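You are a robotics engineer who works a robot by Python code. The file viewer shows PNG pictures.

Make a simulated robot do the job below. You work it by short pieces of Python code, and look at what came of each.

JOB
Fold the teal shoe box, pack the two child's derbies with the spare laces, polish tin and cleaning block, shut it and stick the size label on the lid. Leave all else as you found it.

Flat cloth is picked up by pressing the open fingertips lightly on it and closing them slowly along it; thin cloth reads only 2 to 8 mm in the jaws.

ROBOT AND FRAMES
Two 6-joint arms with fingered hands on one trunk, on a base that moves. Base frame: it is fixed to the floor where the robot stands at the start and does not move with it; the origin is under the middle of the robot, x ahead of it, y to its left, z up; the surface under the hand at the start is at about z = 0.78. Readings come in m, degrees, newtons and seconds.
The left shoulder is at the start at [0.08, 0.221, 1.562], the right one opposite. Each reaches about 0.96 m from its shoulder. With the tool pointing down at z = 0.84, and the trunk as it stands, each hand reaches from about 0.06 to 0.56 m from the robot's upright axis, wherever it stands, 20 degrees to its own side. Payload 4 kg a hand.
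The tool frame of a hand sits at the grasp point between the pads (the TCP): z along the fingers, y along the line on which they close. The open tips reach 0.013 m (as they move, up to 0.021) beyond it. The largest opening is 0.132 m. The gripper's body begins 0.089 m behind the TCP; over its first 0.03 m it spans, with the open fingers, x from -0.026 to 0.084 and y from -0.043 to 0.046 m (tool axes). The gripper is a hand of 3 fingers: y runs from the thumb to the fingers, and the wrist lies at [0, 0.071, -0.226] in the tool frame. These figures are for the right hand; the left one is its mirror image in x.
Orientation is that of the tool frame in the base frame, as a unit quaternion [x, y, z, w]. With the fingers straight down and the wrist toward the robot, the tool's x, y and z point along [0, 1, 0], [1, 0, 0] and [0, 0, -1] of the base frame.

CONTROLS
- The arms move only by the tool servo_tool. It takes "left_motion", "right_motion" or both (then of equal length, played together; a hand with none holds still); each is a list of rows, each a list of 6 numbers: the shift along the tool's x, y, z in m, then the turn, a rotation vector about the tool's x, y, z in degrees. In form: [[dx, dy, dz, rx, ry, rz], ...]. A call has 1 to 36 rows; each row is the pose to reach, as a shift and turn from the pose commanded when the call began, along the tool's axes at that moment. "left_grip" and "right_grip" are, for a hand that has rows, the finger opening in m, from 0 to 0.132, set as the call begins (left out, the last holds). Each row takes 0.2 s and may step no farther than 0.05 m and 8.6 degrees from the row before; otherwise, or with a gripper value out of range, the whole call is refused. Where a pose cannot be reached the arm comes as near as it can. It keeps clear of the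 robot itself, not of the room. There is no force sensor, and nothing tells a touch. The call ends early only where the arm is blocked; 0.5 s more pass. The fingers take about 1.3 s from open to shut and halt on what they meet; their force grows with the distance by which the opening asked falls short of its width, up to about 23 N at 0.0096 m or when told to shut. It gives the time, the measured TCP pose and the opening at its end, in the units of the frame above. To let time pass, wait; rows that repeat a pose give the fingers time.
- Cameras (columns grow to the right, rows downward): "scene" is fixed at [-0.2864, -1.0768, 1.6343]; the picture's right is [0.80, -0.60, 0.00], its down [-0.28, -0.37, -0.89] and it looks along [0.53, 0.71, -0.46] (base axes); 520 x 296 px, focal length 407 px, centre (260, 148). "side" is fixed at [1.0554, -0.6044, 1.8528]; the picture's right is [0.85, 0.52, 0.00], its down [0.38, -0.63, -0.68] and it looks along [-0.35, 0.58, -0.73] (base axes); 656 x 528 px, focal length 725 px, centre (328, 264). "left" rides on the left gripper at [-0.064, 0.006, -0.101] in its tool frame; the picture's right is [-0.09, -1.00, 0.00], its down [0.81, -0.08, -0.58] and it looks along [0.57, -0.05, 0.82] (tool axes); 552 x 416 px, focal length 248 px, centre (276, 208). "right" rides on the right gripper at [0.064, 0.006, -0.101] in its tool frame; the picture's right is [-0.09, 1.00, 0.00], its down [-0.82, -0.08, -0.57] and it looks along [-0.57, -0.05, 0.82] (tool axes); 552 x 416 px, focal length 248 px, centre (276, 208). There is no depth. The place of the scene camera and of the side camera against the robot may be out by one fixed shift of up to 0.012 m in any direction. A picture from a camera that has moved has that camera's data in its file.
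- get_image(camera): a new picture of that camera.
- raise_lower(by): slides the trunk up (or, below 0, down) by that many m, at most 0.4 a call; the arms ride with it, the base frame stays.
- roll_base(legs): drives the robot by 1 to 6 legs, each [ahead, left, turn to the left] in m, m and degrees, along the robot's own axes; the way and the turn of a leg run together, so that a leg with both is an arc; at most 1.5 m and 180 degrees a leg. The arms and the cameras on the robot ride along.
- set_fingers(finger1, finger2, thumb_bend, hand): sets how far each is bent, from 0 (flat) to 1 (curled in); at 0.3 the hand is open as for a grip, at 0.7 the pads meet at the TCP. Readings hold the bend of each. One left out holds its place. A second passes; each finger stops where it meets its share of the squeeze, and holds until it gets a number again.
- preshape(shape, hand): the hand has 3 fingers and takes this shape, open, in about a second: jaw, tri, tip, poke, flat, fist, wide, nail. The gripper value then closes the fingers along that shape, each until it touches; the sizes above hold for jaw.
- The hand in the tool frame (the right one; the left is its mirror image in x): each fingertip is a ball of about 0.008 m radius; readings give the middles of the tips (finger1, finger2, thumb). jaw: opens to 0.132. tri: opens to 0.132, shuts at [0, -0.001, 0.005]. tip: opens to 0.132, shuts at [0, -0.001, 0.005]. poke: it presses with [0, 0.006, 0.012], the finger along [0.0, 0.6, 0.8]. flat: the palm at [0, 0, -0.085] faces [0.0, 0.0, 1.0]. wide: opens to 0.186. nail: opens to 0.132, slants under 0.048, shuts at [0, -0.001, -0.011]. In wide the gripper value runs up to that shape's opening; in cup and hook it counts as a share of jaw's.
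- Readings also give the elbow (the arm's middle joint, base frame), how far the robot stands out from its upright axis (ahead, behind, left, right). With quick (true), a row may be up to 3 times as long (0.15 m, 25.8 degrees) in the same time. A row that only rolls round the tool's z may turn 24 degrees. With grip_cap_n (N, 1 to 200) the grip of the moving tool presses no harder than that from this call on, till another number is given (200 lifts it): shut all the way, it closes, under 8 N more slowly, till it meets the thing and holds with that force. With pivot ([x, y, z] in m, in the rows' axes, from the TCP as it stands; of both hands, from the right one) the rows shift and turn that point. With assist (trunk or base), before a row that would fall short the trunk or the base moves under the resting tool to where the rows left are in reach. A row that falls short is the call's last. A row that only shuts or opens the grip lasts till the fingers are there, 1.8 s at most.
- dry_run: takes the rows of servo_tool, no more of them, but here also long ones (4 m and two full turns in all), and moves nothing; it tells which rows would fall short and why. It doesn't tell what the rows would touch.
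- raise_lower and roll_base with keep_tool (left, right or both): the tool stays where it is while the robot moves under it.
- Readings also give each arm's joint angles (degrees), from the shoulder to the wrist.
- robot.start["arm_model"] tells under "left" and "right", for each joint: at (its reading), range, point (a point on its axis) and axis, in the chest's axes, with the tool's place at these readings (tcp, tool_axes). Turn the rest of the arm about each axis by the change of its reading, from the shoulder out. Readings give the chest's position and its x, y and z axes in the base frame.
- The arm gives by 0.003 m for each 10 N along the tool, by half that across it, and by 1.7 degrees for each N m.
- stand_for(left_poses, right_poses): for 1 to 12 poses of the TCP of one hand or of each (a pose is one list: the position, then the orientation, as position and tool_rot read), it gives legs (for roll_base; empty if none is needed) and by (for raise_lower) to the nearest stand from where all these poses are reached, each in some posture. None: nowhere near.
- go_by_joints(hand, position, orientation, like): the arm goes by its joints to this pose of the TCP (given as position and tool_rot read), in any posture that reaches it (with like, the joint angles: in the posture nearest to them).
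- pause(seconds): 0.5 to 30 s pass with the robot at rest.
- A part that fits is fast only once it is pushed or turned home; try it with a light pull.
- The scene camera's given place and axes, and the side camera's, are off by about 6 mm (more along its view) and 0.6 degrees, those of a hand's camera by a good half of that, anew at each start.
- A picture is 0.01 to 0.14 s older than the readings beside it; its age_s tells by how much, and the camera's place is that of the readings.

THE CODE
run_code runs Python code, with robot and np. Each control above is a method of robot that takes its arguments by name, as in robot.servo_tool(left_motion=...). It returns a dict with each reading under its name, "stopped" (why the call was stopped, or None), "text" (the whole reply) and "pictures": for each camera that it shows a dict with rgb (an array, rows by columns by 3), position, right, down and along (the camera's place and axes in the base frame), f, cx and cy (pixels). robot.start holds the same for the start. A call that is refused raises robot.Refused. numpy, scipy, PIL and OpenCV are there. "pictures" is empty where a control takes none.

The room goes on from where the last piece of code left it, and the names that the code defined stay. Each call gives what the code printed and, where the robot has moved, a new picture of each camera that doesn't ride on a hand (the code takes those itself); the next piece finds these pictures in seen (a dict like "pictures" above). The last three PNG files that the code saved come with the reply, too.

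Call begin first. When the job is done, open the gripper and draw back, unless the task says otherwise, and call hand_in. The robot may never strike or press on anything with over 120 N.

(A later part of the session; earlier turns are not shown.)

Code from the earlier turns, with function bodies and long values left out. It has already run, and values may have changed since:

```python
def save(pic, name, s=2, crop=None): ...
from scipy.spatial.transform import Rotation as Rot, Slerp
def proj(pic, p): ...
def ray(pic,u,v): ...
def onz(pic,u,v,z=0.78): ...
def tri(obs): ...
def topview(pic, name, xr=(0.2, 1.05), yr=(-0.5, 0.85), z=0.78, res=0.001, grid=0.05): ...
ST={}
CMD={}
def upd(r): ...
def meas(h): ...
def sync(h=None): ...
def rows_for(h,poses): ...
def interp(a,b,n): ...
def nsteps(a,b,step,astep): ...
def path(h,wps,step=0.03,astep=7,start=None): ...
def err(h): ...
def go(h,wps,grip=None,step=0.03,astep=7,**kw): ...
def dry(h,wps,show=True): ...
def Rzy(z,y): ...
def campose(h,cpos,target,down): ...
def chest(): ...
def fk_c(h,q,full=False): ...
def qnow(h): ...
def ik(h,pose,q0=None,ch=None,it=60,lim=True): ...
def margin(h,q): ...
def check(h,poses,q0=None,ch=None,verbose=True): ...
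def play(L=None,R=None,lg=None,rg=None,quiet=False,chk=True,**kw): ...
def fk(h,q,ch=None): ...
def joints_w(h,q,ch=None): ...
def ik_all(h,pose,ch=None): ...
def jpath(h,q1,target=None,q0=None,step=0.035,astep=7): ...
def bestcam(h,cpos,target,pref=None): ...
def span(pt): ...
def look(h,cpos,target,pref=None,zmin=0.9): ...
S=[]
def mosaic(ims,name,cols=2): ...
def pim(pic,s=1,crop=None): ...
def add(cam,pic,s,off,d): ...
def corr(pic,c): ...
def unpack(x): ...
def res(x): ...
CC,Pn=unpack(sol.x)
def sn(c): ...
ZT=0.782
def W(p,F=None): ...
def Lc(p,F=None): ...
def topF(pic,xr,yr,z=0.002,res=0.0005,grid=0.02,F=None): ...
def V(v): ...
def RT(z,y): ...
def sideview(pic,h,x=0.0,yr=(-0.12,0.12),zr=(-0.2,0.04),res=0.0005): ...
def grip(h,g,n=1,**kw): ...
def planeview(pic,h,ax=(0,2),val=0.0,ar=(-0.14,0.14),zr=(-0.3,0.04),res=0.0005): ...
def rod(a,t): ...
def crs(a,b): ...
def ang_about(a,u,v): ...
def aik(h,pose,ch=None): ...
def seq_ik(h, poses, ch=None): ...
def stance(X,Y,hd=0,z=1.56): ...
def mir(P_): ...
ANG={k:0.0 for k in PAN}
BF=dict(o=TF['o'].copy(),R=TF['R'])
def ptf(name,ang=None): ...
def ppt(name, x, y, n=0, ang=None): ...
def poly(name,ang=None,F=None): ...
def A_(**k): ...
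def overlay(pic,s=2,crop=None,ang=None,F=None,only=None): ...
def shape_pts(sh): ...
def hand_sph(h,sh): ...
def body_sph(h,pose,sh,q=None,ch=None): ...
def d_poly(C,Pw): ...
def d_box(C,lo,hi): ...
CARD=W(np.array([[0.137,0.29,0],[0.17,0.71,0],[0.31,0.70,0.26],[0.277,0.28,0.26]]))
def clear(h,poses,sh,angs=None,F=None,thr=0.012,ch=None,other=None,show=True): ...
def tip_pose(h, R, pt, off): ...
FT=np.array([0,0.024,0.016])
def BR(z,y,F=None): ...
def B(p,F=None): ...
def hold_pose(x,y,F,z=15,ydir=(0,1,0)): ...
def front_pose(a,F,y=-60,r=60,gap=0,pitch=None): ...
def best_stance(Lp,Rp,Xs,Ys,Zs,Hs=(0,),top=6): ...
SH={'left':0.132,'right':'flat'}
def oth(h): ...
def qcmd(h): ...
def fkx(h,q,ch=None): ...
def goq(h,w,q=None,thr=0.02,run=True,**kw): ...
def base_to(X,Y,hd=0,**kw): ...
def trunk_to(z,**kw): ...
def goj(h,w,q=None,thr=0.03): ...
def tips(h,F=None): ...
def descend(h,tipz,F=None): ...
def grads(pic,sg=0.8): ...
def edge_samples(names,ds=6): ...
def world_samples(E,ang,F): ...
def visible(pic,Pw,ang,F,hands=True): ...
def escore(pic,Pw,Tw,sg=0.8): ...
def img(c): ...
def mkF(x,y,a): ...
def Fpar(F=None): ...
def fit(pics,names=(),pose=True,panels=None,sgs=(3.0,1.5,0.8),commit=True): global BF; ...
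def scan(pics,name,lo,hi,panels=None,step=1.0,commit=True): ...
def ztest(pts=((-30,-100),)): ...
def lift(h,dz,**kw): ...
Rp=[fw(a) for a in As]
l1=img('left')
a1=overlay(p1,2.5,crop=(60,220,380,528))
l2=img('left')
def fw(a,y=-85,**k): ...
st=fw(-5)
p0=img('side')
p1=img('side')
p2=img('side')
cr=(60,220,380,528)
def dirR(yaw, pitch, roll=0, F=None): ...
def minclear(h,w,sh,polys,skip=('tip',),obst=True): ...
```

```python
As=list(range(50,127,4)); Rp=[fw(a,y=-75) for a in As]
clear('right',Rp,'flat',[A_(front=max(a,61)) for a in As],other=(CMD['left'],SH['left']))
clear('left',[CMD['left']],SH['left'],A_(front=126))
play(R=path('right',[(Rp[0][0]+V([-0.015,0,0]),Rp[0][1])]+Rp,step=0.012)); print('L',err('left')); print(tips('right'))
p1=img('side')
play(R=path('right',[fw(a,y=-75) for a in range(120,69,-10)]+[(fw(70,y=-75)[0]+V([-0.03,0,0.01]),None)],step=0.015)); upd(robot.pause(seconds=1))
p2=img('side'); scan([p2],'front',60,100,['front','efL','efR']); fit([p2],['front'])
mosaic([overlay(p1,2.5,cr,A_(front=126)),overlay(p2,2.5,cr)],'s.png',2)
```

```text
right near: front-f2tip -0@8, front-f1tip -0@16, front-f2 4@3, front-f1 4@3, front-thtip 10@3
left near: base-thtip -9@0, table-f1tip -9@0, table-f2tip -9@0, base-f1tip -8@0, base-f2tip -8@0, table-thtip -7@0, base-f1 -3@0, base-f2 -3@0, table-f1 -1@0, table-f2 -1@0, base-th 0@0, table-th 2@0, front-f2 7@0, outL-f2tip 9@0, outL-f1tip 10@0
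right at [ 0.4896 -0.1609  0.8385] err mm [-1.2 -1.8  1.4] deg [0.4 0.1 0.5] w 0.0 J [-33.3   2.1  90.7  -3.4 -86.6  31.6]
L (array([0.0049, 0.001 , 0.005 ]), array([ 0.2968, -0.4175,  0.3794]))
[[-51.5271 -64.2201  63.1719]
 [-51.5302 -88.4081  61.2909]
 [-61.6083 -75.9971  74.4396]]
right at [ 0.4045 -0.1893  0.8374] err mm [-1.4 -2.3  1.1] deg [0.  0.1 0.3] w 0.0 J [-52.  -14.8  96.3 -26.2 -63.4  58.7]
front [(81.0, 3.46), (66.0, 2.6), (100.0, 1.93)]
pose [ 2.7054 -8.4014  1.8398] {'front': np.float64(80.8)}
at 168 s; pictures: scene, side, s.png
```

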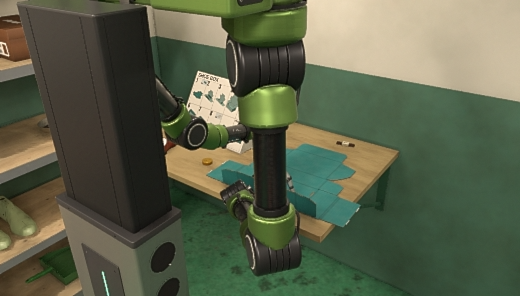

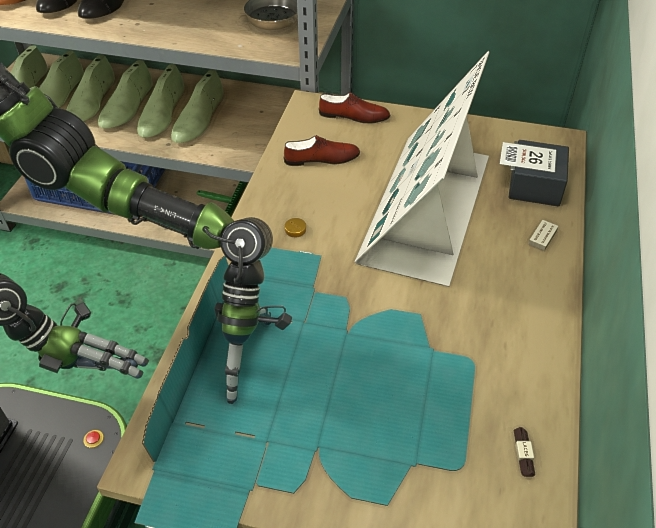

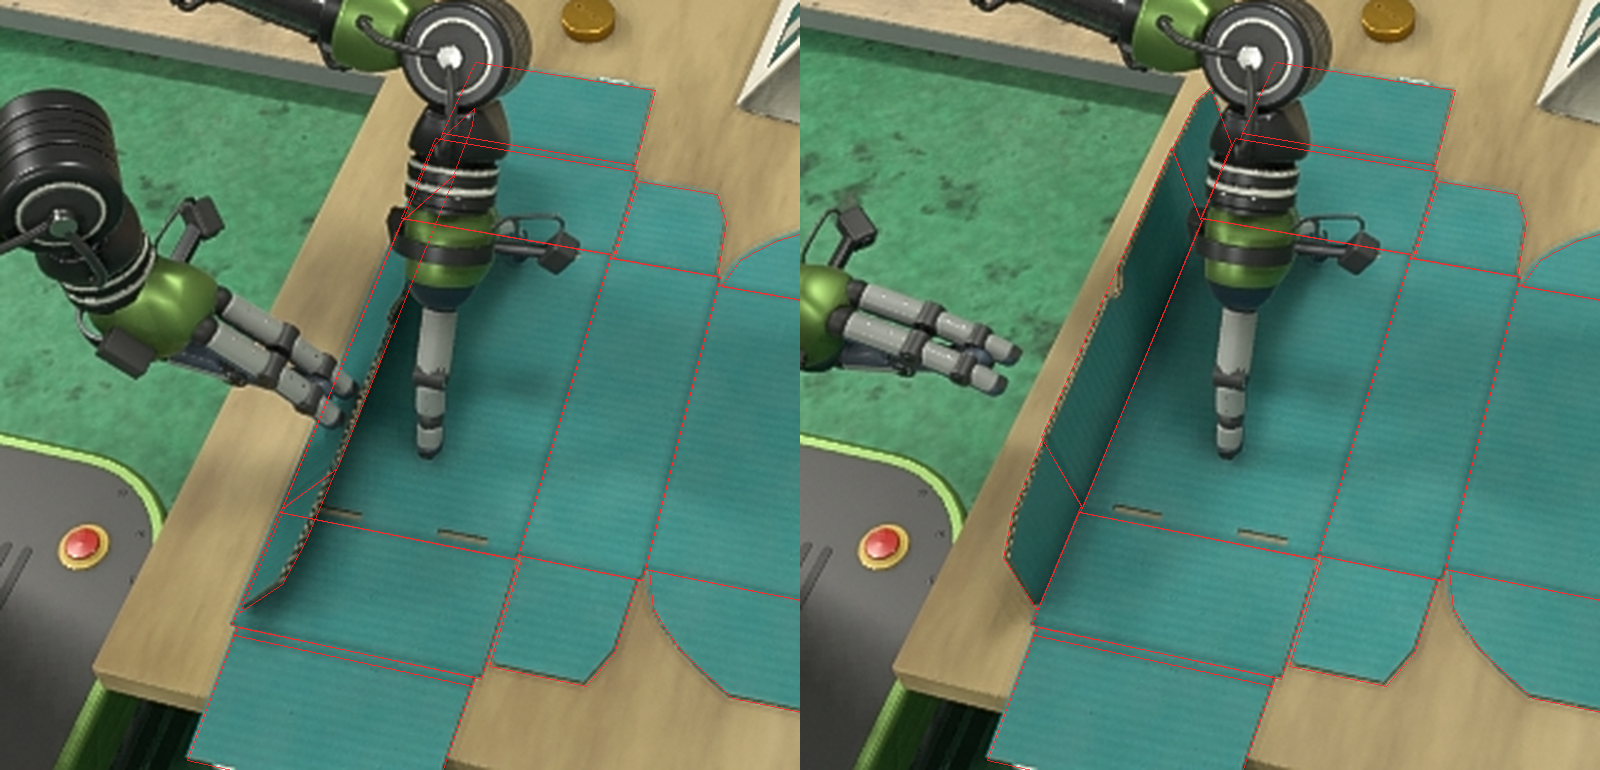

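```python
As=list(range(75,136,5)); Rp=[fw(a,y=-80) for a in As]
play(R=path('right',Rp,step=0.012)); print('L',err('left')); print(tips('right'))
p1=img('side'); a=ANG['front']; ANG['front']=134; fit([p1],['front'],pose=False,commit=False); ANG['front']=a
play(R=path('right',[fw(a,y=-80) for a in range(130,69,-10)]+[(fw(70,y=-80)[0]+V([-0.03,0,0.01]),None)],step=0.015)); upd(robot.pause(seconds=2))
p2=img('side'); scan([p2],'front',60,100,['front','efL','efR']); fit([p2],['front'])
mosaic([overlay(p1,2.5,cr,A_(front=135)),overlay(p2,2.5,cr)],'s.png',2)
```

```text
right at [ 0.5006 -0.1611  0.8337] err mm [-0.6 -0.1  1.6] deg [ 0.4 -0.   0.6] w 0.0 J [-31.6   3.9  88.3  -2.3 -87.6  29.8]
L (array([0.0048, 0.0009, 0.0051]), array([ 0.2968, -0.4175,  0.3794]))
[[-40.6461 -66.9515  57.5061]
 [-42.0098 -91.9528  55.2865]
 [-51.0094 -79.5362  69.1374]]
pose [ 2.7054 -8.4014  1.8398] {'front': np.float64(132.3)}
right at [ 0.4066 -0.1935  0.8367] err mm [-1.3 -1.6  0.4] deg [ 0.3  0.  -0. ] w 0.0 J [-51.3 -15.4  96.6 -25.9 -62.6  58.2]
front [(90.0, 3.77), (66.0, 2.46)]
pose [ 2.6576 -8.3714  1.8269] {'front': np.float64(90.4)}
at 176 s; pictures: scene, side, s.png
```

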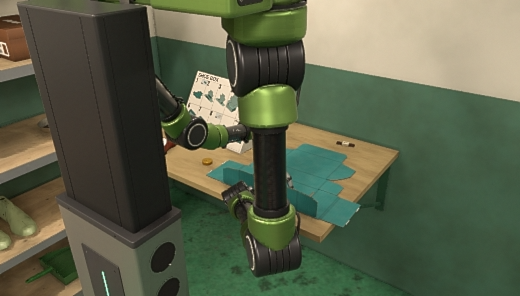

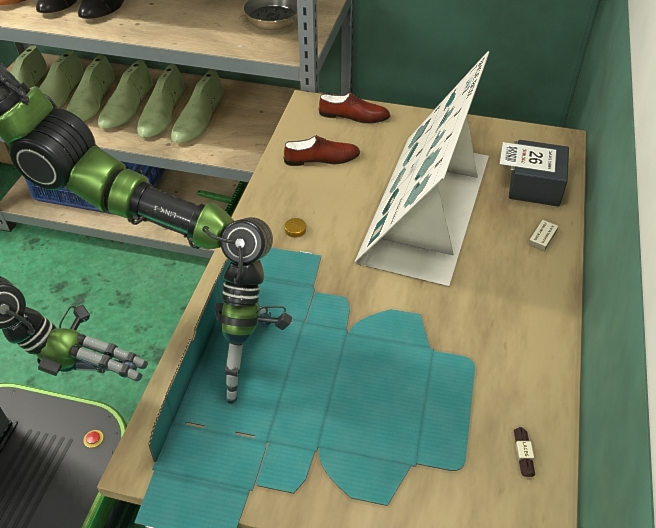

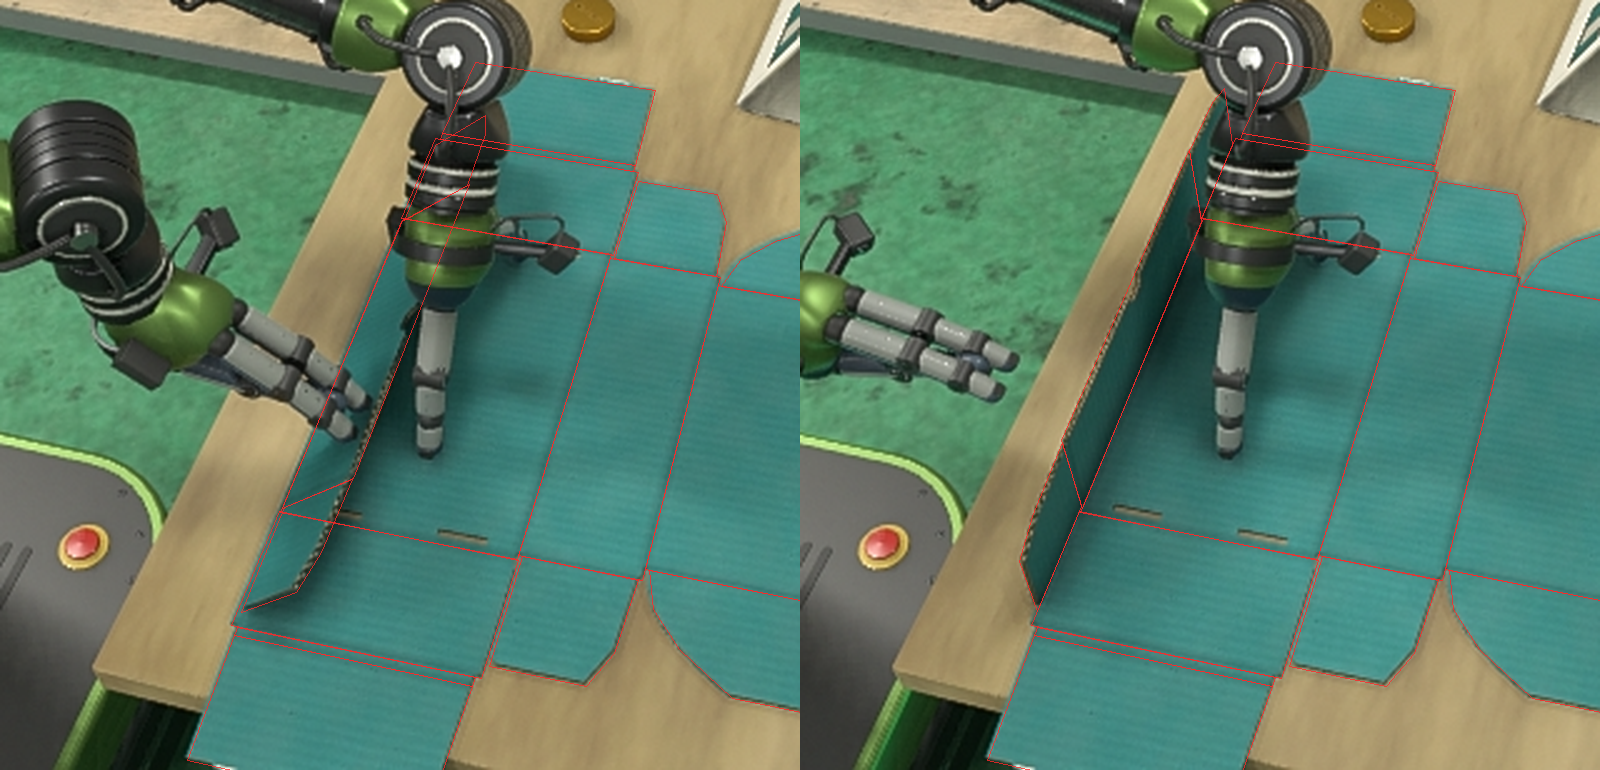

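```python
F2=mkF(-0.01,-0.175,0)
for h in ('left','right'):
    for yd in (1,-1):
        for tilt in (0,10,20):
            ps_=[(B([-81,0,z],F),BR([np.sin(np.radians(tilt)),0,-np.cos(np.radians(tilt))],[yd,0,0],F)) for F,z in ((BF,130),(BF,60),(F2,60),(F2,130))]
            for z in (1.44,1.56):
                m,qs=seq_ik(h,ps_,stance(-0.597,-0.09,0,z)); print(h,yd,tilt,z,round(m,1),None if qs is None else (qs[0].round(),qs[-1].round()))
```

```text
left 1 0 1.44 -22.8 (array([ -15.,   24.,   76., -164.,  138., -155.]), array([ -31.,   34.,   60., -155.,  127., -140.]))
left 1 0 1.56 -999 None
left 1 10 1.44 -17.8 (array([ -16.,   18.,   87., -168.,  133., -156.]), array([ -33.,   28.,   72., -160.,  124., -139.]))
left 1 10 1.56 -999 None
left 1 20 1.44 -11.0 (array([ -18.,   12.,   95., -172.,  126., -156.]), array([ -36.,   22.,   81., -167.,  119., -139.]))
left 1 20 1.56 8.8 (array([ -18.,   12.,   75.,    7., -106.,   21.]), array([-36.,  23.,  59.,  12., -98.,  36.]))
left -1 0 1.44 15.0 (array([ -21.,    3.,  104.,  -15.,  -71., -157.]), array([ -40.,   14.,   90.,  -25.,  -74., -139.]))
left -1 0 1.56 21.6 (array([ -21.,    3.,   85.,  -18.,  -52., -150.]), array([ -40.,   15.,   69.,  -30.,  -56., -129.]))
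left -1 10 1.44 19.9 (array([ -23.,   -2.,  108.,  -22.,  -61., -152.]), array([ -43.,   10.,   94.,  -35.,  -67., -134.]))
left -1 10 1.56 23.8 (array([ -23.,   -2.,   88.,  -29.,  -42., -141.]), array([ -43.,   11.,   73.,  -42.,  -51., -119.]))
left -1 20 1.44 27.4 (array([ -26.,   -7.,  110.,  -31.,  -50., -144.]), array([ -47.,    6.,   95.,  -46.,  -61., -125.]))
left -1 20 1.56 18.7 (array([ -26.,   -6.,   88.,  -46.,  -34., -125.]), array([ -47.,    7.,   73.,  -58.,  -48., -105.]))
right 1 0 1.44 -24.3 (array([ -31.,   36.,   56.,   23., -126.,   37.]), array([ -15.,   22.,   79.,   15., -139.,   24.]))
right 1 0 1.56 -999 None
right 1 10 1.44 -19.0 (array([ -33.,   30.,   69.,   18., -124.,   37.]), array([ -17.,   16.,   89.,   11., -134.,   23.]))
right 1 10 1.56 -999 None
right 1 20 1.44 -11.9 (array([ -35.,   24.,   79.,   12., -119.,   37.]), array([ -18.,   10.,   98.,    8., -127.,   22.]))
right 1 20 1.56 7.9 (array([-35.,  25.,  56.,  11., -98.,  33.]), array([ -18.,   10.,   78.,    6., -107.,   19.]))
right -1 0 1.44 13.1 (array([ -39.,   15.,   89.,  -24.,  -72., -142.]), array([ -21.,    1.,  107.,  -14.,  -71., -159.]))
right -1 0 1.56 19.2 (array([ -39.,   16.,   68.,  -29.,  -54., -132.]), array([ -21.,    1.,   87.,  -17.,  -51., -153.]))
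right -1 10 1.44 17.9 (array([ -42.,   11.,   93.,  -33.,  -65., -137.]), array([ -23.,   -4.,  110.,  -20.,  -60., -154.]))
right -1 10 1.56 23.1 (array([ -42.,   12.,   71.,  -41.,  -49., -122.]), array([ -23.,   -4.,   90.,  -27.,  -42., -144.]))
right -1 20 1.44 25.3 (array([ -45.,    6.,   95.,  -44.,  -58., -128.]), array([ -26.,  -10.,  112.,  -30.,  -49., -146.]))
right -1 20 1.56 17.2 (array([-45.,   8.,  72., 123.,  45.,  72.]), array([-26.,  -8.,  90., 136.,  33.,  52.]))
at 176 s; pictures: none, as the robot has not moved
```

```python
pc=corr(S[2],CC['left'])
for uv in ((1170,280),(1143,55),(985,25),(686,121)): print(Lc(onz(pc,uv[0]/2.5,uv[1]/2.5,0.0)))
lift('left',0.10,quiet=True)
go('left',[hold_pose(-20,200,BF,150)])
go('right',[(CMD['right'][0]+V([-0.01,-0.05,0.12]),None)])
upd(robot.preshape(shape='jaw',hand='right')); grip('right',0.05); SH['right']=0.05
def pinch_front(y,z,F=None): return (B([-81,y,z],F),BR([0,0,-1],[-1,0,0],F))
w=pinch_front(-20,160); pt=goq('right',w,run=False)
```

```text
[-0.7879 -0.9878 -0.782 ]
[-0.7908 -1.599  -0.782 ]
[-0.4497 -1.6901 -0.782 ]
[ 0.223  -1.3666 -0.782 ]
left at [0.4569 0.1211 0.9322] err mm [1.  1.6 0.2] deg [-0.1 -0.4  0. ] w 0.1533 J [  14.6   21.6   83.7 -138.   109.9  -90.1]
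right at [ 0.411  -0.2449  0.9575] err mm [-2.  -2.3  1.2] deg [ 0.2  0.2 -0.1] w 0.0 J [-45.7 -24.4 123.5 -21.3 -76.8  45.1]
right near: 
[-45. -23. 122. -21. -77.  45.] [-36.  15.  95. 158.  77.  34.] 38
at 184 s; pictures: scene, side
```

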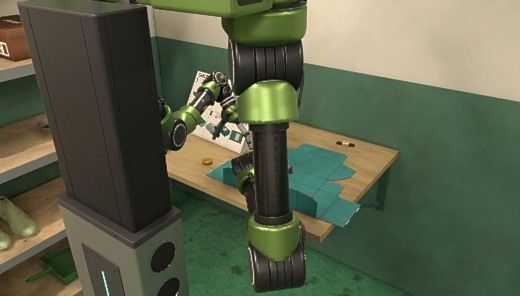

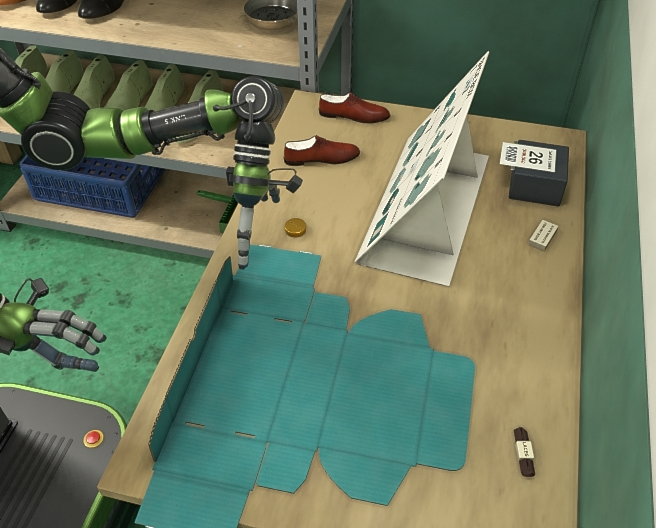

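```python
def same(h,w):
    s=[a for a in aik(h,w) if a[4]*qnow(h)[4]>0]; assert s and margin(h,s[0])>1,s; return s[0]
fit([img('side')],['front'])
w=pinch_front(-20,160); goq('right',w,same('right',w))
go('right',[pinch_front(-20,110)]); sync('right')
go('right',[pinch_front(-20,55)],step=0.015)
grip('right',0.0,grip_cap_n=12); SH['right']=0.0
print(ST['right_width'],tips('right'))
save(img('right'),'r.png',1.5)
```

```text
pose [ 2.6786 -8.666   1.8761] {'front': np.float64(90.4)}
right at [ 0.4706 -0.109   0.942 ] err mm [ 1.1 -0.2 -0. ] deg [0.1 0.1 0.2] w 0.0496 J [ -36.5   13.8   96.8  -22.2  -76.8 -146.5]
right at [ 0.4693 -0.1098  0.8925] err mm [-0.2 -1.   0.5] deg [0.1 0.2 0.2] w 0.0497 J [ -36.6   12.4   90.3  -23.2  -69.6 -143.3]
right at [ 0.4693 -0.1088  0.8382] err mm [-0.2 -0.   1.2] deg [0.1 0.2 0.2] w 0.0497 J [ -36.6   12.3   81.2  -25.   -61.2 -139.1]
0.0001 [[-90.0897 -32.2348  50.59  ]
 [-90.6785  -7.5376  51.1308]
 [-73.4312 -19.8788  53.2907]]
at 195 s; pictures: scene, side, r.png
```

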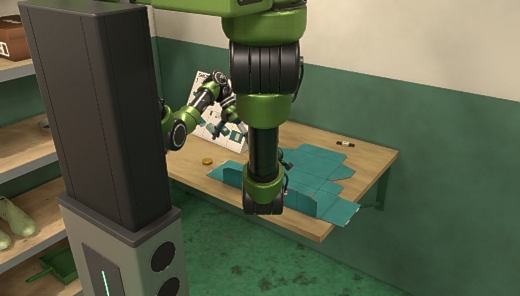

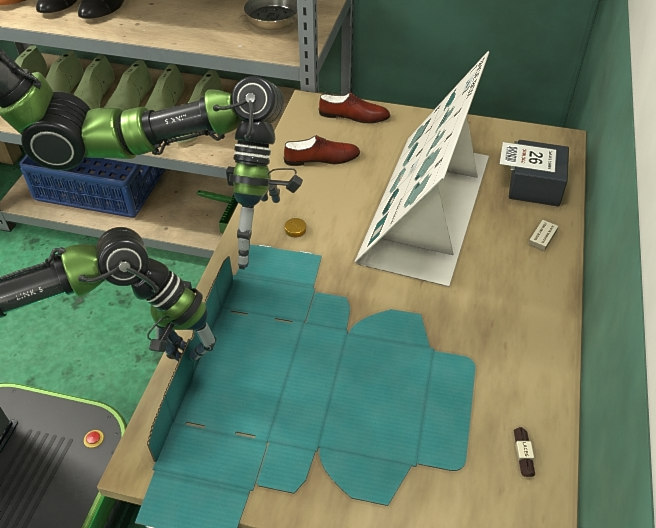

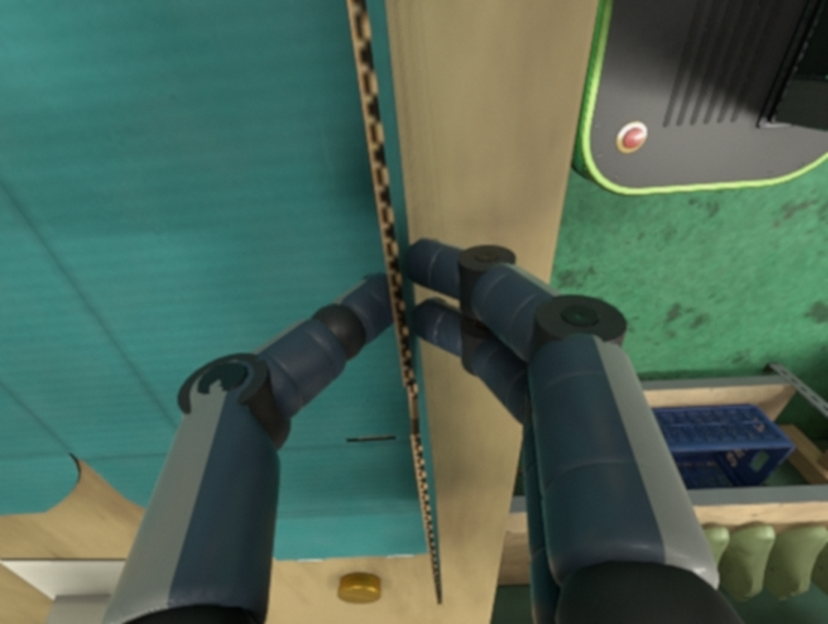

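```python
def Finterp(Fa,Fb,t): return mkF(*(Fpar(Fa)*(1-t)+Fpar(Fb)*t))
pts=[pinch_front(-20,57,Finterp(BF,F2,t)) for t in np.linspace(0,1,18)]+[pinch_front(-20,55,F2)]
play(R=pts)
BF=F2; ps=img('side'); pl=img('left'); fit([ps,pl],['front'])
overlay(ps,2,crop=(30,200,530,528)).save('s.png'); overlay(pl,2).save('l.png')
```

```text
right at [ 0.5055 -0.2693  0.838 ] err mm [ 0.8 -0.1  1. ] deg [-0.4 -0.4  0. ] w 0.0001 J [ -17.9   -1.4   97.7  -14.2  -58.2 -158.5]
pose [ -14.5069 -159.0073    8.0221] {'front': np.float64(65.8)}
at 200 s; pictures: scene, side, s.png, l.png
```

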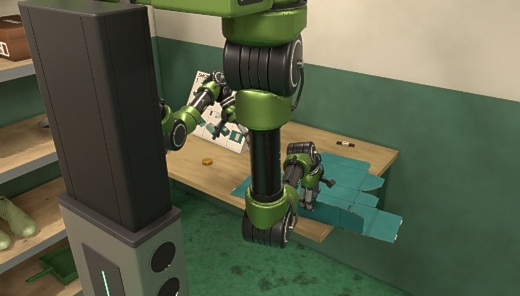

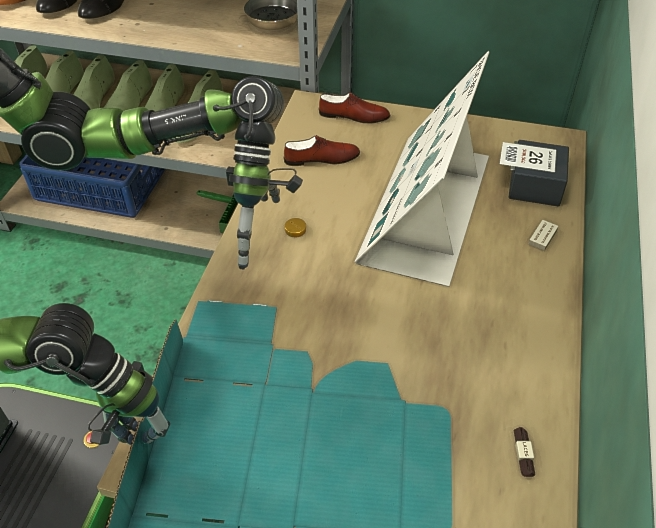

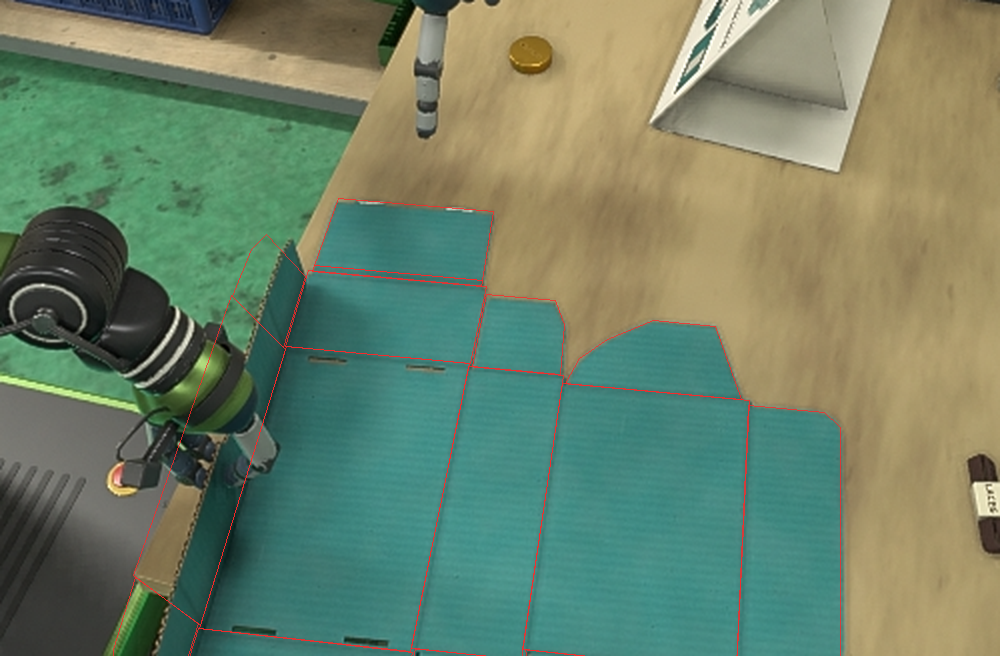

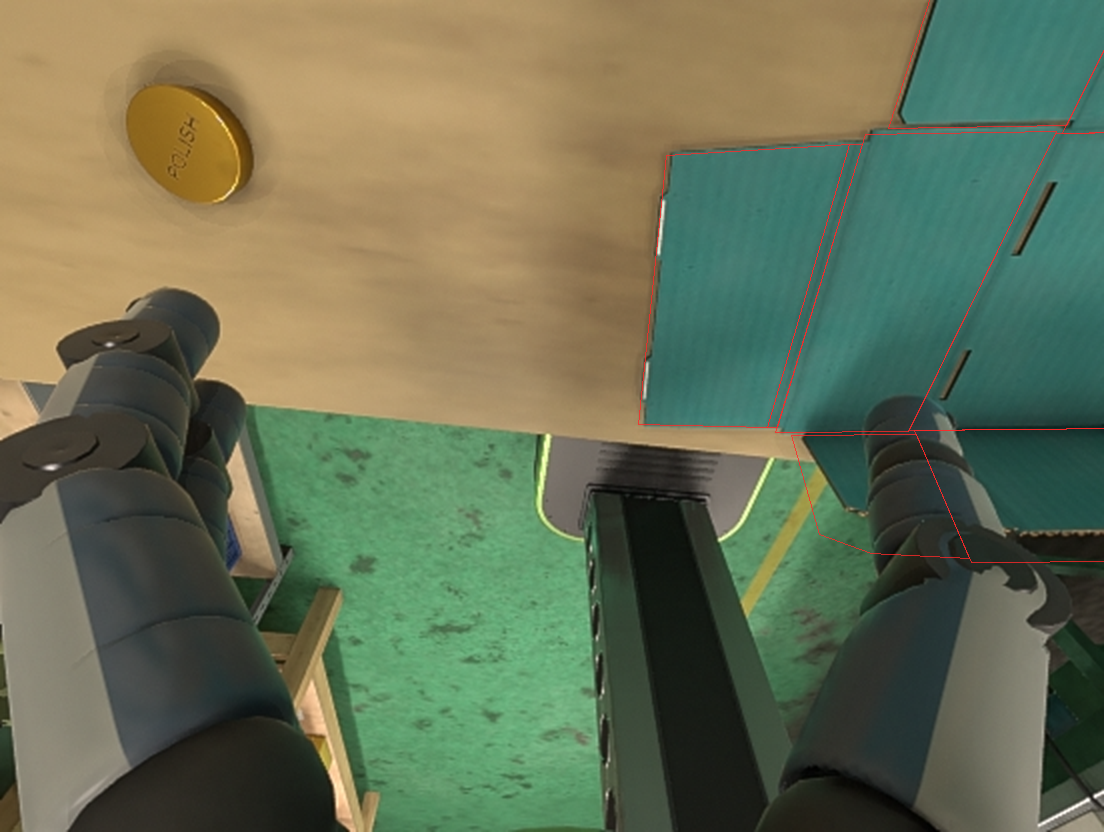

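```python
ANG['front']=89.0
p,R=CMD['right']
go('right',[(p+V([0,-0.004,0]),Rot.from_euler('z',-13,degrees=True)*R)],astep=2)
ps=img('side'); pl=img('left'); BF=mkF(-0.012,-0.172,1); fit([ps,pl]); scan([ps,pl],'front',70,110,['front','efL','efR'])
overlay(ps,2,crop=(30,200,530,528)).save('s.png')
```

```text
right at [ 0.5063 -0.2728  0.8379] err mm [0.5 0.2 0.9] deg [-0.1 -0.1  0.1] w 0.0001 J [ -19.4   -0.4   96.7  -23.1  -62.9 -142.8]
pose [  -5.3487 -179.2138   -2.1737] {}
front [(86.0, 3.21), (110.0, 2.44), (70.0, 2.14)]
at 202 s; pictures: scene, side, s.png
```

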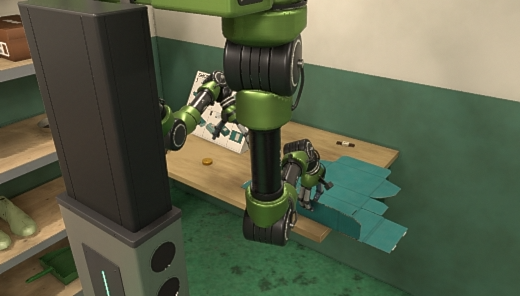

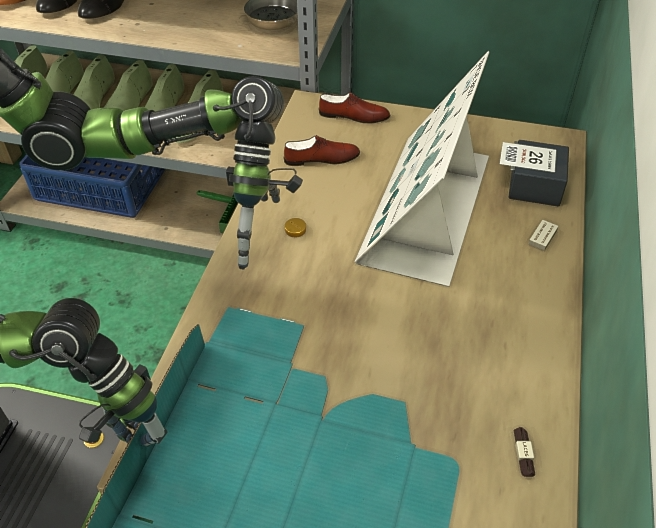

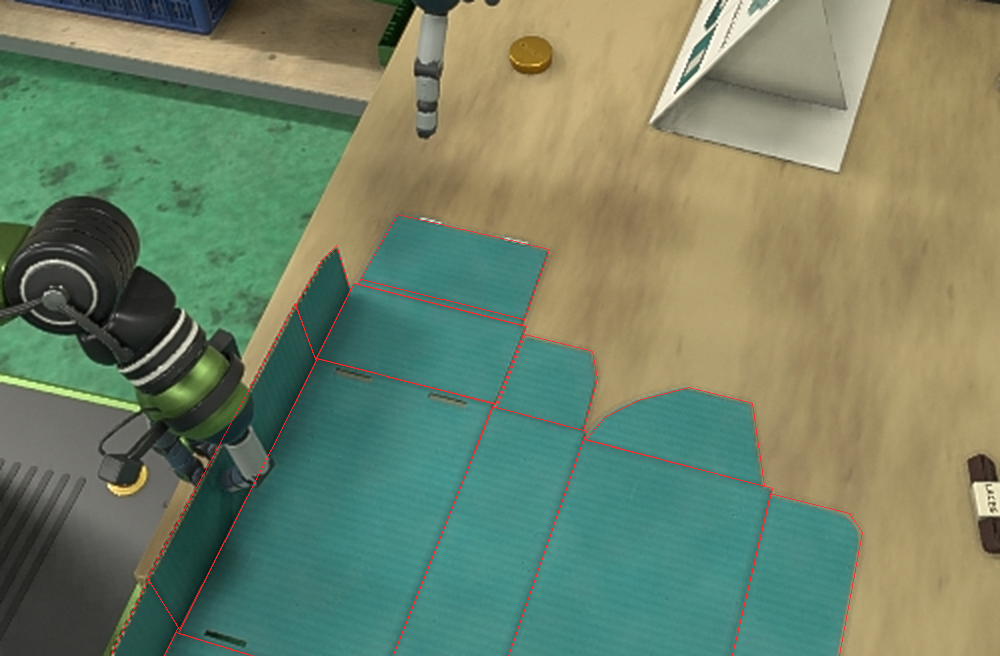

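```python
grip('right',0.05,grip_cap_n=200); SH['right']=0.05
lift('right',0.10,quiet=True)
ps=img('side'); pl=img('left'); fit([ps,pl]); scan([ps,pl],'front',70,110,['front','efL','efR'])
def pnorm(name,ang,F=None): return (F or BF)['R'].apply(ptf(name,ang)[0][:,2])
def push(h,name,x,y,ang,R,gap=0,side=-1,F=None,off=FT,spread=12):
    n=pnorm(name,ang,F); e=9.5+gap+spread*abs(n@R.apply([1,0,0]))
    return tip_pose(h,R,W(ppt(name,x,y,side*e,ang),F or BF),off)
def bw1(a):
    R=dirR(np.interp(a,[0,30,90],[90,95,115]),np.interp(a,[0,30,90],[-6,0,20]),0)
    return push('right','back',81+62,np.interp(a,[10,30],[-108,-100]),A_(back=a),R)
As=list(range(-15,91,5)); Rp=[bw1(a) for a in As]; pre=(Rp[0][0]+V([0,-0.11,0]),Rp[0][1])
def hold2(x,y,z,tilt=8): return (B([x,y,z]),BR([np.sin(np.radians(tilt)),0,-np.cos(np.radians(tilt))],[0,1,0]))
Lp=[hold2(-5,20,120),hold2(-5,20,5)]
o=best_stance(Lp,[pre]+Rp,(-0.36,-0.42,-0.5),(-0.3,-0.38,-0.46),(1.5,1.44,1.38,1.32,1.26),(0,15,30),top=12)
```

```text
pose [  -4.9094 -180.1526   -2.9651] {}
front [(85.0, 3.39), (110.0, 2.6)]
[11.   11.   14.9  -0.36 -0.3   1.38 15.  ]
[10.6  10.6  11.3  -0.36 -0.3   1.38 30.  ]
[ 5.4   5.4  17.9  -0.42 -0.38  1.38 30.  ]
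[ 3.7   4.8   3.7  -0.42 -0.3   1.32 30.  ]
[ 3.5   3.5  12.2  -0.5  -0.38  1.32 30.  ]
[ 3.3   3.3   8.   -0.42 -0.3   1.32 15.  ]
[ 3.1   3.1  17.5  -0.36 -0.38  1.38 30.  ]
[ 2.7   2.7   6.1  -0.36 -0.3   1.32 15.  ]
[ 2.5   3.    2.5  -0.36 -0.3   1.32 30.  ]
[ 1.9   1.9  20.6  -0.36 -0.38  1.38 15.  ]
[-0.3  -0.3  23.7  -0.42 -0.46  1.38 30.  ]
[-0.8  -0.8   4.6  -0.5  -0.3   1.26 15.  ]
at 205 s; pictures: scene, side
```

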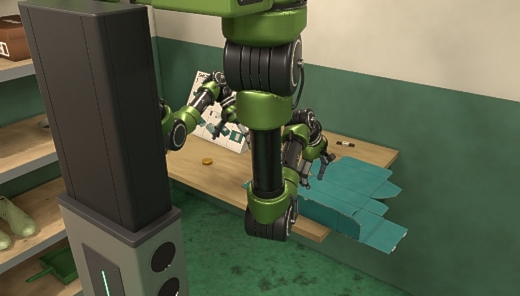

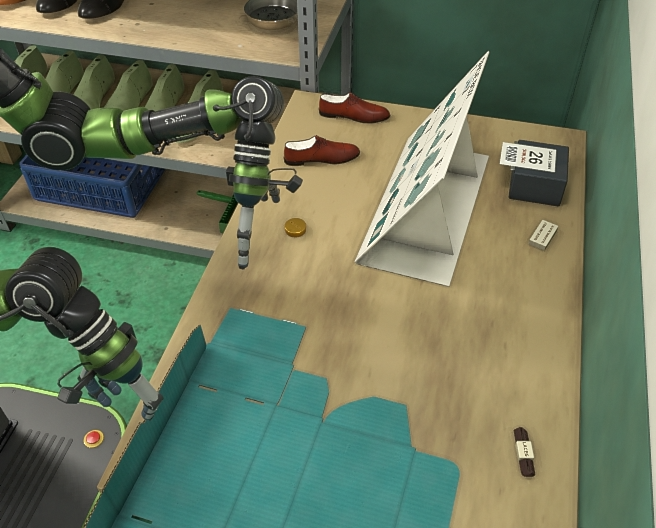

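```python
def hold3(x,y,z,tilt=4,yaw=0): return (B([x,y,z]),BR([np.sin(np.radians(tilt)),0,-np.cos(np.radians(tilt))],[-np.sin(np.radians(yaw)),-np.cos(np.radians(yaw)),0]))
Lp=[hold3(12,20,120),hold3(12,20,5)]
o=best_stance(Lp,[pre]+Rp,(-0.36,-0.42,-0.5),(-0.3,-0.38,-0.46,-0.54),(1.44,1.38,1.32,1.26),(0,15,30,45),top=12)
for X,Y,z,hd in [o[0][3:],o[2][3:]]:
    ch=stance(X,Y,hd,z); print(seq_ik('left',Lp,ch)[1].round(),seq_ik('right',[pre]+Rp,ch)[1][[0,4,10,-1]].round())
    clear('right',[pre]+Rp,'flat',[A_(back=max(a,0)) for a in [0]+As],ch=ch,other=(Lp[1],0.155)); clear('left',[Lp[1]],0.155,A_(back=90),ch=ch)
print(qnow('left'),qnow('right'))
```

```text
[22.1  22.1  25.6  -0.42 -0.54  1.38 45.  ]
[19.6  19.6  26.6  -0.36 -0.54  1.38 45.  ]
[18.2  21.1  18.2  -0.5  -0.54  1.32 45.  ]
[16.9  16.9  29.6  -0.36 -0.54  1.38 30.  ]
[16.2  16.2  19.6  -0.42 -0.46  1.38 45.  ]
[15.1  15.1  16.9  -0.42 -0.54  1.32 45.  ]
[14.8  15.1  14.8  -0.5  -0.54  1.32 30.  ]
[13.4  13.4  20.3  -0.36 -0.46  1.38 45.  ]
[12.5  15.7  12.5  -0.5  -0.46  1.32 45.  ]
[12.3  12.3  17.9  -0.36 -0.54  1.32 45.  ]
[12.   12.   23.7  -0.42 -0.46  1.38 30.  ]
[11.   11.   21.   -0.42 -0.54  1.32 30.  ]
[[ -34.   23.   85.  -37.  -93. -110.]
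 [ -34.   22.   68.  -38.  -78.  -99.]] [[  46.    5.   49.   62.  -69. -121.]
 [  28.    6.   51.   68.  -57. -110.]
 [  27.    4.   64.   55.  -64.  -97.]
 [  22.    5.   85.   30.  -89.  -89.]]
right near: inR-cam -17@10, ebR-f1 -8@9, ebR-f2 -6@4, back-f1 -5@8, back-f2 -4@4, outR-cam -2@10, back-f1tip -0@22, back-f2tip -0@4, lid-f2 1@4, back-thtip 1@4, ebR-thtip 2@4, lid-f2tip 3@4, wR-f2 3@4, ebR-cam 7@10, lid-f1 7@19, wR-f2tip 8@4, ebR-th 8@4, wR-f1 8@18, back-th 8@4, ebR-palm 9@10, ebR-f1tip 10@6, ebR-f2tip 10@4
left near: base-f1tip -7@0, base-f2tip -5@0, table-f1tip -5@0, base-thtip -4@0, table-f2tip -3@0, table-thtip -2@0, base-f1 2@0, base-f2 3@0, table-f1 4@0, table-f2 5@0, base-th 6@0, table-th 8@0
[[-35.  38.  71. 142.  94.  71.]
 [-35.  37.  54. 141.  80.  82.]] [[  46.   12.   52.   59.  -74. -111.]
 [  31.   13.   54.   62.  -64. -101.]
 [  30.   13.   64.   52.  -72.  -92.]
 [  25.   16.   80.   30.  -97.  -89.]]
right near: inR-cam -17@10, ebR-f1 -8@9, ebR-f2 -6@4, back-f1 -5@8, back-f2 -4@4, outR-cam -2@10, back-f1tip -0@22, back-f2tip -0@4, lid-f2 1@4, back-thtip 1@4, ebR-thtip 2@4, lid-f2tip 3@4, wR-f2 3@4, ebR-cam 7@10, lid-f1 7@19, wR-f2tip 8@4, ebR-th 8@4, wR-f1 8@18, back-th 8@4, ebR-palm 9@10, ebR-f1tip 10@6, ebR-f2tip 10@4
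left near: base-f1tip -7@0, base-f2tip -5@0, table-f1tip -5@0, base-thtip -4@0, table-f2tip -3@0, table-thtip -2@0, base-f1 2@0, base-f2 3@0, table-f1 4@0, table-f2 5@0, base-th 6@0, table-th 8@0
[  14.6   21.6   83.9 -138.   110.   -90. ] [ -19.5    1.6  111.3  -21.1  -78.3 -149.1]
at 205 s; pictures: none, as the robot has not moved
```

```python
def bw1(a):
    R=dirR(np.interp(a,[0,45,90],[116,122,122]),np.interp(a,[0,20,50,90],[-12,-8,0,18]),np.interp(a,[0,30,90],[0,0,0]))
    return push('right','back',81+64,np.interp(a,[10,30],[-107,-100]),A_(back=a),R)
As=list(range(-15,91,5)); Rp=[bw1(a) for a in As]; pre=(Rp[0][0]+V([0,-0.06,-0.02]),Rp[0][1])
o=best_stance(Lp,[pre]+Rp,(-0.3,-0.36,-0.42,-0.5),(-0.46,-0.54,-0.6),(1.44,1.38,1.32,1.26),(30,45,60),top=8)
for X,Y,z,hd in [o[0][3:]]:
    ch=stance(X,Y,hd,z); print(seq_ik('left',Lp,ch)[1].round(),seq_ik('right',[pre]+Rp,ch)[1][[0,4,10,-1]].round())
    clear('right',[pre]+Rp,'flat',[A_(back=max(a,0)) for a in [0]+As],ch=ch,other=(Lp[1],0.155)); clear('left',[Lp[1]],0.155,A_(back=90),ch=ch)
```

```text
[18.6  19.   18.6  -0.3  -0.6   1.32 60.  ]
[16.8  21.9  16.8  -0.3  -0.54  1.38 60.  ]
[16.8  16.8  19.8  -0.36 -0.6   1.32 45.  ]
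[15.9  21.7  15.9  -0.36 -0.6   1.32 60.  ]
[15.2  15.2  21.7  -0.3  -0.6   1.32 45.  ]
[13.8  14.4  13.8  -0.3  -0.54  1.32 60.  ]
[13.4  13.4  21.9  -0.3  -0.6   1.32 30.  ]
[13.1  26.6  13.1  -0.3  -0.6   1.38 60.  ]
[[ -36.   21.  100.  -33.  -96. -126.]
 [ -36.   16.   87.  -34.  -81. -117.]] [[  48.   -1.   59.   61.  -84. -123.]
 [  38.   -2.   67.   64.  -79. -112.]
 [  36.   -3.   79.   55.  -85. -103.]
 [  27.  -10.  110.   32.  -96.  -81.]]
right near: ebR-f1 -3@4, wR-f2 -3@4, back-f2 -3@4, lid-f2 -2@4, back-f1 -2@4, back-f1tip -0@20, back-f2tip -0@4, ebR-f2 0@4, lid-f2tip 3@4, back-thtip 3@4, ebR-thtip 4@4, ebR-f1tip 6@6, lid-thtip 8@4, lid-f1 9@19, wR-f1 10@20, ebR-th 10@4, back-th 10@4, wR-thtip 10@4, wR-f2tip 11@4, lid-f1tip 11@22
left near: base-f1tip -7@0, base-f2tip -5@0, table-f1tip -5@0, base-thtip -4@0, table-f2tip -3@0, table-thtip -2@0, base-f1 2@0, base-f2 3@0, table-f1 4@0, table-f2 5@0, base-th 6@0, table-th 8@0
at 205 s; pictures: none, as the robot has not moved
```

```python
lift('right',0.06,quiet=True)
base_to(-0.36,-0.57,45)
print(Lc(meas('left')[0]),Lc(meas('right')[0]),qnow('left'),qnow('right'))
ch=stance(-0.36,-0.57,45,1.34)
mL,qL=seq_ik('left',[hold3(12,20,150)]+Lp,ch); mR,qR=seq_ik('right',[pre]+Rp,ch); print(mL,qL.round(),mR,qR[[0,-1]].round())
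upd(robot.preshape(shape='flat',hand='right')); SH['right']='flat'
wR=(pre[0]+V([0.0,-0.16,0.25]),dirR(95,0)); print(aik('right',wR))
```

```text
base [-0.3585 -0.5721  0.6576] [0.3576, -0.7081, 62.4]
[-0.1454  0.0335  0.1508] [ 0.0774 -0.294   0.2149] [  14.6   21.6   83.9 -138.   110.   -90.1] [ -19.6    5.   118.   -20.7  -87.9 -152.7]
Traceback (most recent call last):
  File "code46", line 6, in <module>
    mL,qL=seq_ik('left',[hold3(12,20,150)]+Lp,ch); mR,qR=seq_ik('right',[pre]+Rp,ch); print(mL,qL.round(),mR,qR[[0,-1]].round())
                                                                                                             ~~^^^^^^^^
TypeError: 'NoneType' object is not subscriptable
at 211 s; pictures: scene, side
```

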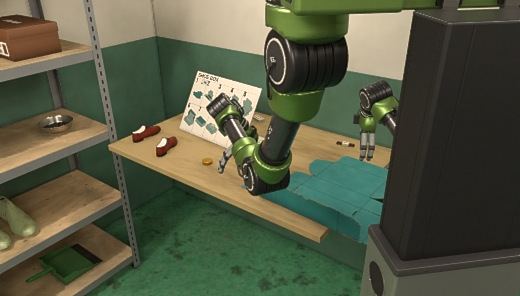

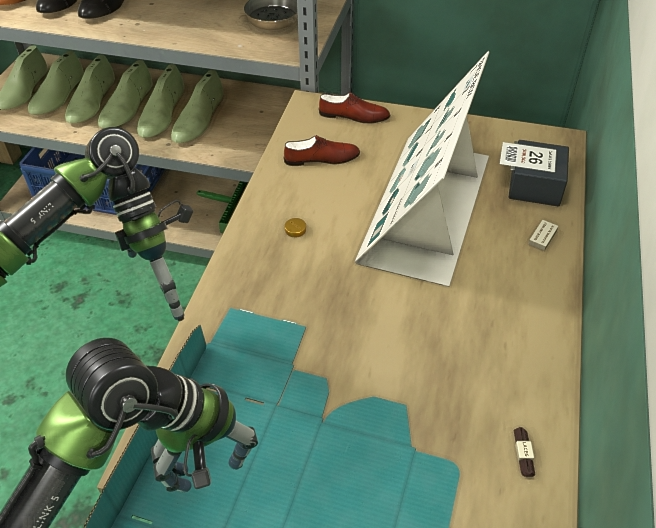

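```python
def chz(z):
    cp,cR=chest(); return np.array([cp[0],cp[1],z]),cR
for z in (1.34,1.32,1.30,1.28):
    mL,qL=seq_ik('left',[hold3(12,20,130)]+Lp,chz(z)); mR,qR=seq_ik('right',[pre]+Rp,chz(z)); print(z,mL,qL[[0,-1]].round(),mR,None if qR is None else qR[[0,1,4,-1]].round())
upd(robot.preshape(shape='flat',hand='right')); SH['right']='flat'
wR=(pre[0]+V([-0.05,-0.16,0.25]),dirR(95,0)); print(aik('right',wR),Lc(wR[0]))
print(aik('left',hold3(-20,40,260,tilt=25)))
```

```text
1.34 15.8684490260748 [[-28.  18. 102. 144.  99.  59.]
 [-28.  14.  87. 144.  83.  71.]] -999 None
1.32 13.44301177409909 [[-28.  20. 104. 143. 102.  57.]
 [-28.  14.  90. 144.  86.  69.]] 17.757101266640248 [[  31.   15.   37.   62.  -80. -127.]
 [  22.   16.   41.   66.  -75. -120.]
 [  23.   14.   48.   65.  -78. -116.]
 [  14.    2.   97.   32.  -97.  -84.]]
1.3 11.054833445539145 [[-28.  21. 105. 143. 104.  55.]
 [-28.  14.  93. 144.  88.  67.]] 14.969974825491278 [[  31.   12.   47.   62.  -83. -122.]
 [  22.   12.   50.   65.  -78. -115.]
 [  23.   11.   56.   64.  -80. -111.]
 [  14.    3.  100.   32. -100.  -82.]]
1.28 8.709287670314097 [[-28.  23. 107. 142. 106.  53.]
 [-28.  15.  95. 144.  91.  65.]] 12.200249706901872 [[  31.    9.   55.   61.  -85. -117.]
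 [  22.   10.   57.   64.  -80. -110.]
 [  23.    9.   62.   63.  -82. -107.]
 [  14.    3.  103.   33. -103.  -80.]]
[array([  62.0654,  -19.7651,  108.5631, -131.8994,  103.7063,   76.494 ]), array([  62.0654,  -19.7651,  108.5631,   48.105 , -103.6933, -103.5104])] [ 0.0832 -0.524   0.1758]
[array([-19.8147,   6.1193, 120.8027, 155.5386,  86.9528,  63.4303]), array([ -19.8147,    6.1193,  120.8027,  -24.4525,  -86.9618, -116.5772])]
at 212 s; pictures: scene, side
```

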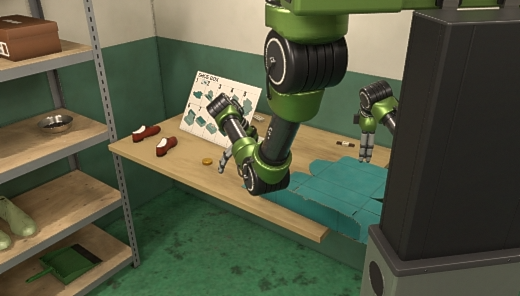

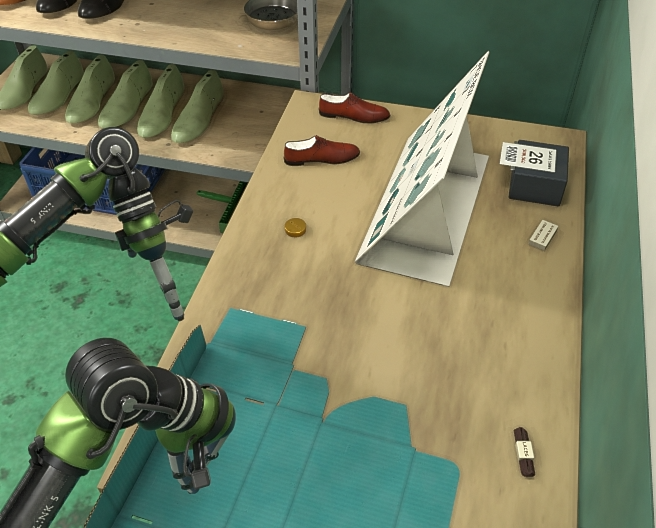

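```python
wR=(pre[0]+V([0.0,-0.17,0.30]),dirR(95,5))
goq('right',wR,same('right',wR))
wL=hold3(-20,40,270,tilt=25); q=[a for a in aik('left',wL) if a[4]<0][0]
goj('left',wL,q)
dz=np.array([0,0,1.315-ST['chest position'][2]])
for h in ('left','right'): clear(h,[(CMD[h][0]+dz,CMD[h][1])],SH[h],ch=chz(1.315),thr=0.04)
```

```text
right at [ 0.8179 -0.5287  1.0072] err mm [-0.4 -1.  -0.6] deg [0.1 0.1 0.1] w 0.0 J [  60.5  -12.6  114.3   46.2 -110.6  -93.9]
left near: 
None (array([-0.0001,  0.002 ,  0.0008]), array([ 0.1067,  0.1059, -0.2777])) [ -19.8    6.7  122.3  -24.4  -88.5 -117.6]
left near: 
right near:
at 222 s; pictures: scene, side
```

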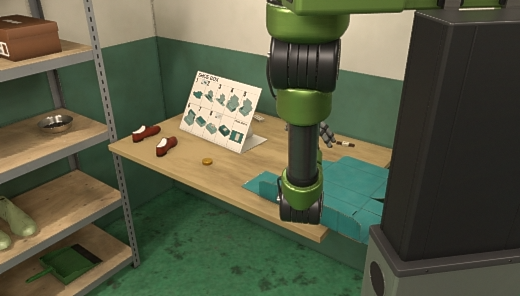

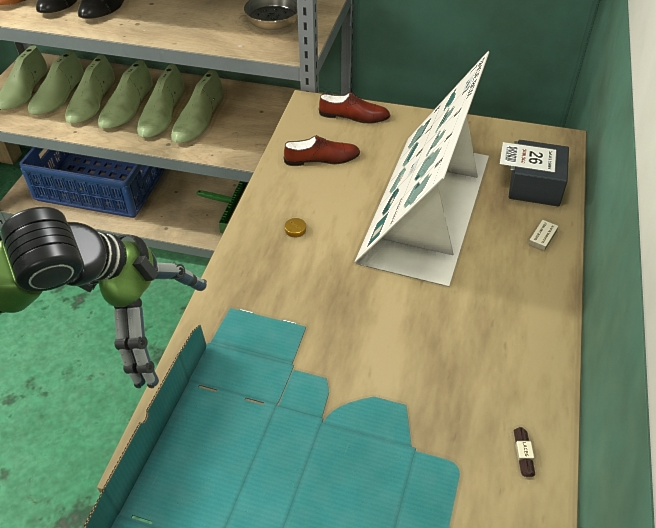

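```python
trunk_to(1.315)
go('left',[hold3(12,20,125),hold3(12,20,30)]); sync('left')
ps=img('side'); pl=img('left'); fit([ps,pl])
go('left',[hold3(12,20,20)],quiet=True); descend('left',2.5)
Rp=[bw1(a) for a in As]; pre=(Rp[0][0]+V([0,-0.04,-0.02]),Rp[0][1])
wa=(pre[0]+V([0.0,-0.13,0.13]),dirR(105,0)); wb=(pre[0]+V([0.0,-0.12,0.0]),dirR(105,-8))
pt=path('right',[wa,wb,pre]); check('right',pt); clear('right',pt,'flat',A_(outR=-6),thr=0.025)
print([q.round() for q in check('right',pt,verbose=False)[1][::3]])
```

```text
trunk 1.3149 None
left at [ 0.5896 -0.2099  0.8114] err mm [ 0.2 -2.4 -0.6] deg [-0.3 -0.1  0.3] w 0.1533 J [ -28.6   14.5   94.5  -36.   -90.1 -113.9]
pose [  -4.6874 -180.4922   -2.9799] {}
left at [ 0.5913 -0.2069  0.7868] err mm [1.6 0.8 4.4] deg [-0.2 -0.2  0.3] w 0.1546 J [ -28.4   14.1   90.7  -35.9  -86.6 -111.6]
[[  1.9 -65.8   6.3]
 [ 26.7 -64.6   6.8]
 [ 13.4 108.1   8. ]]
right bad [] qmin [  28.  -11.   36.   47. -107. -126.] qmax [ 56.  16. 110.  64. -77. -95.] end [  28.   16.   36.   64.  -77. -126.]
right near: 
[array([  56.,  -11.,  110.,   47., -107.,  -95.]), array([  48.,   -7.,   93.,   50.,  -99., -103.]), array([  48.,   -2.,   70.,   54.,  -89., -116.]), array([  39.,    6.,   54.,   59.,  -83., -121.]), array([  28.,   16.,   36.,   64.,  -77., -126.])]
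at 228 s; pictures: scene, side
```

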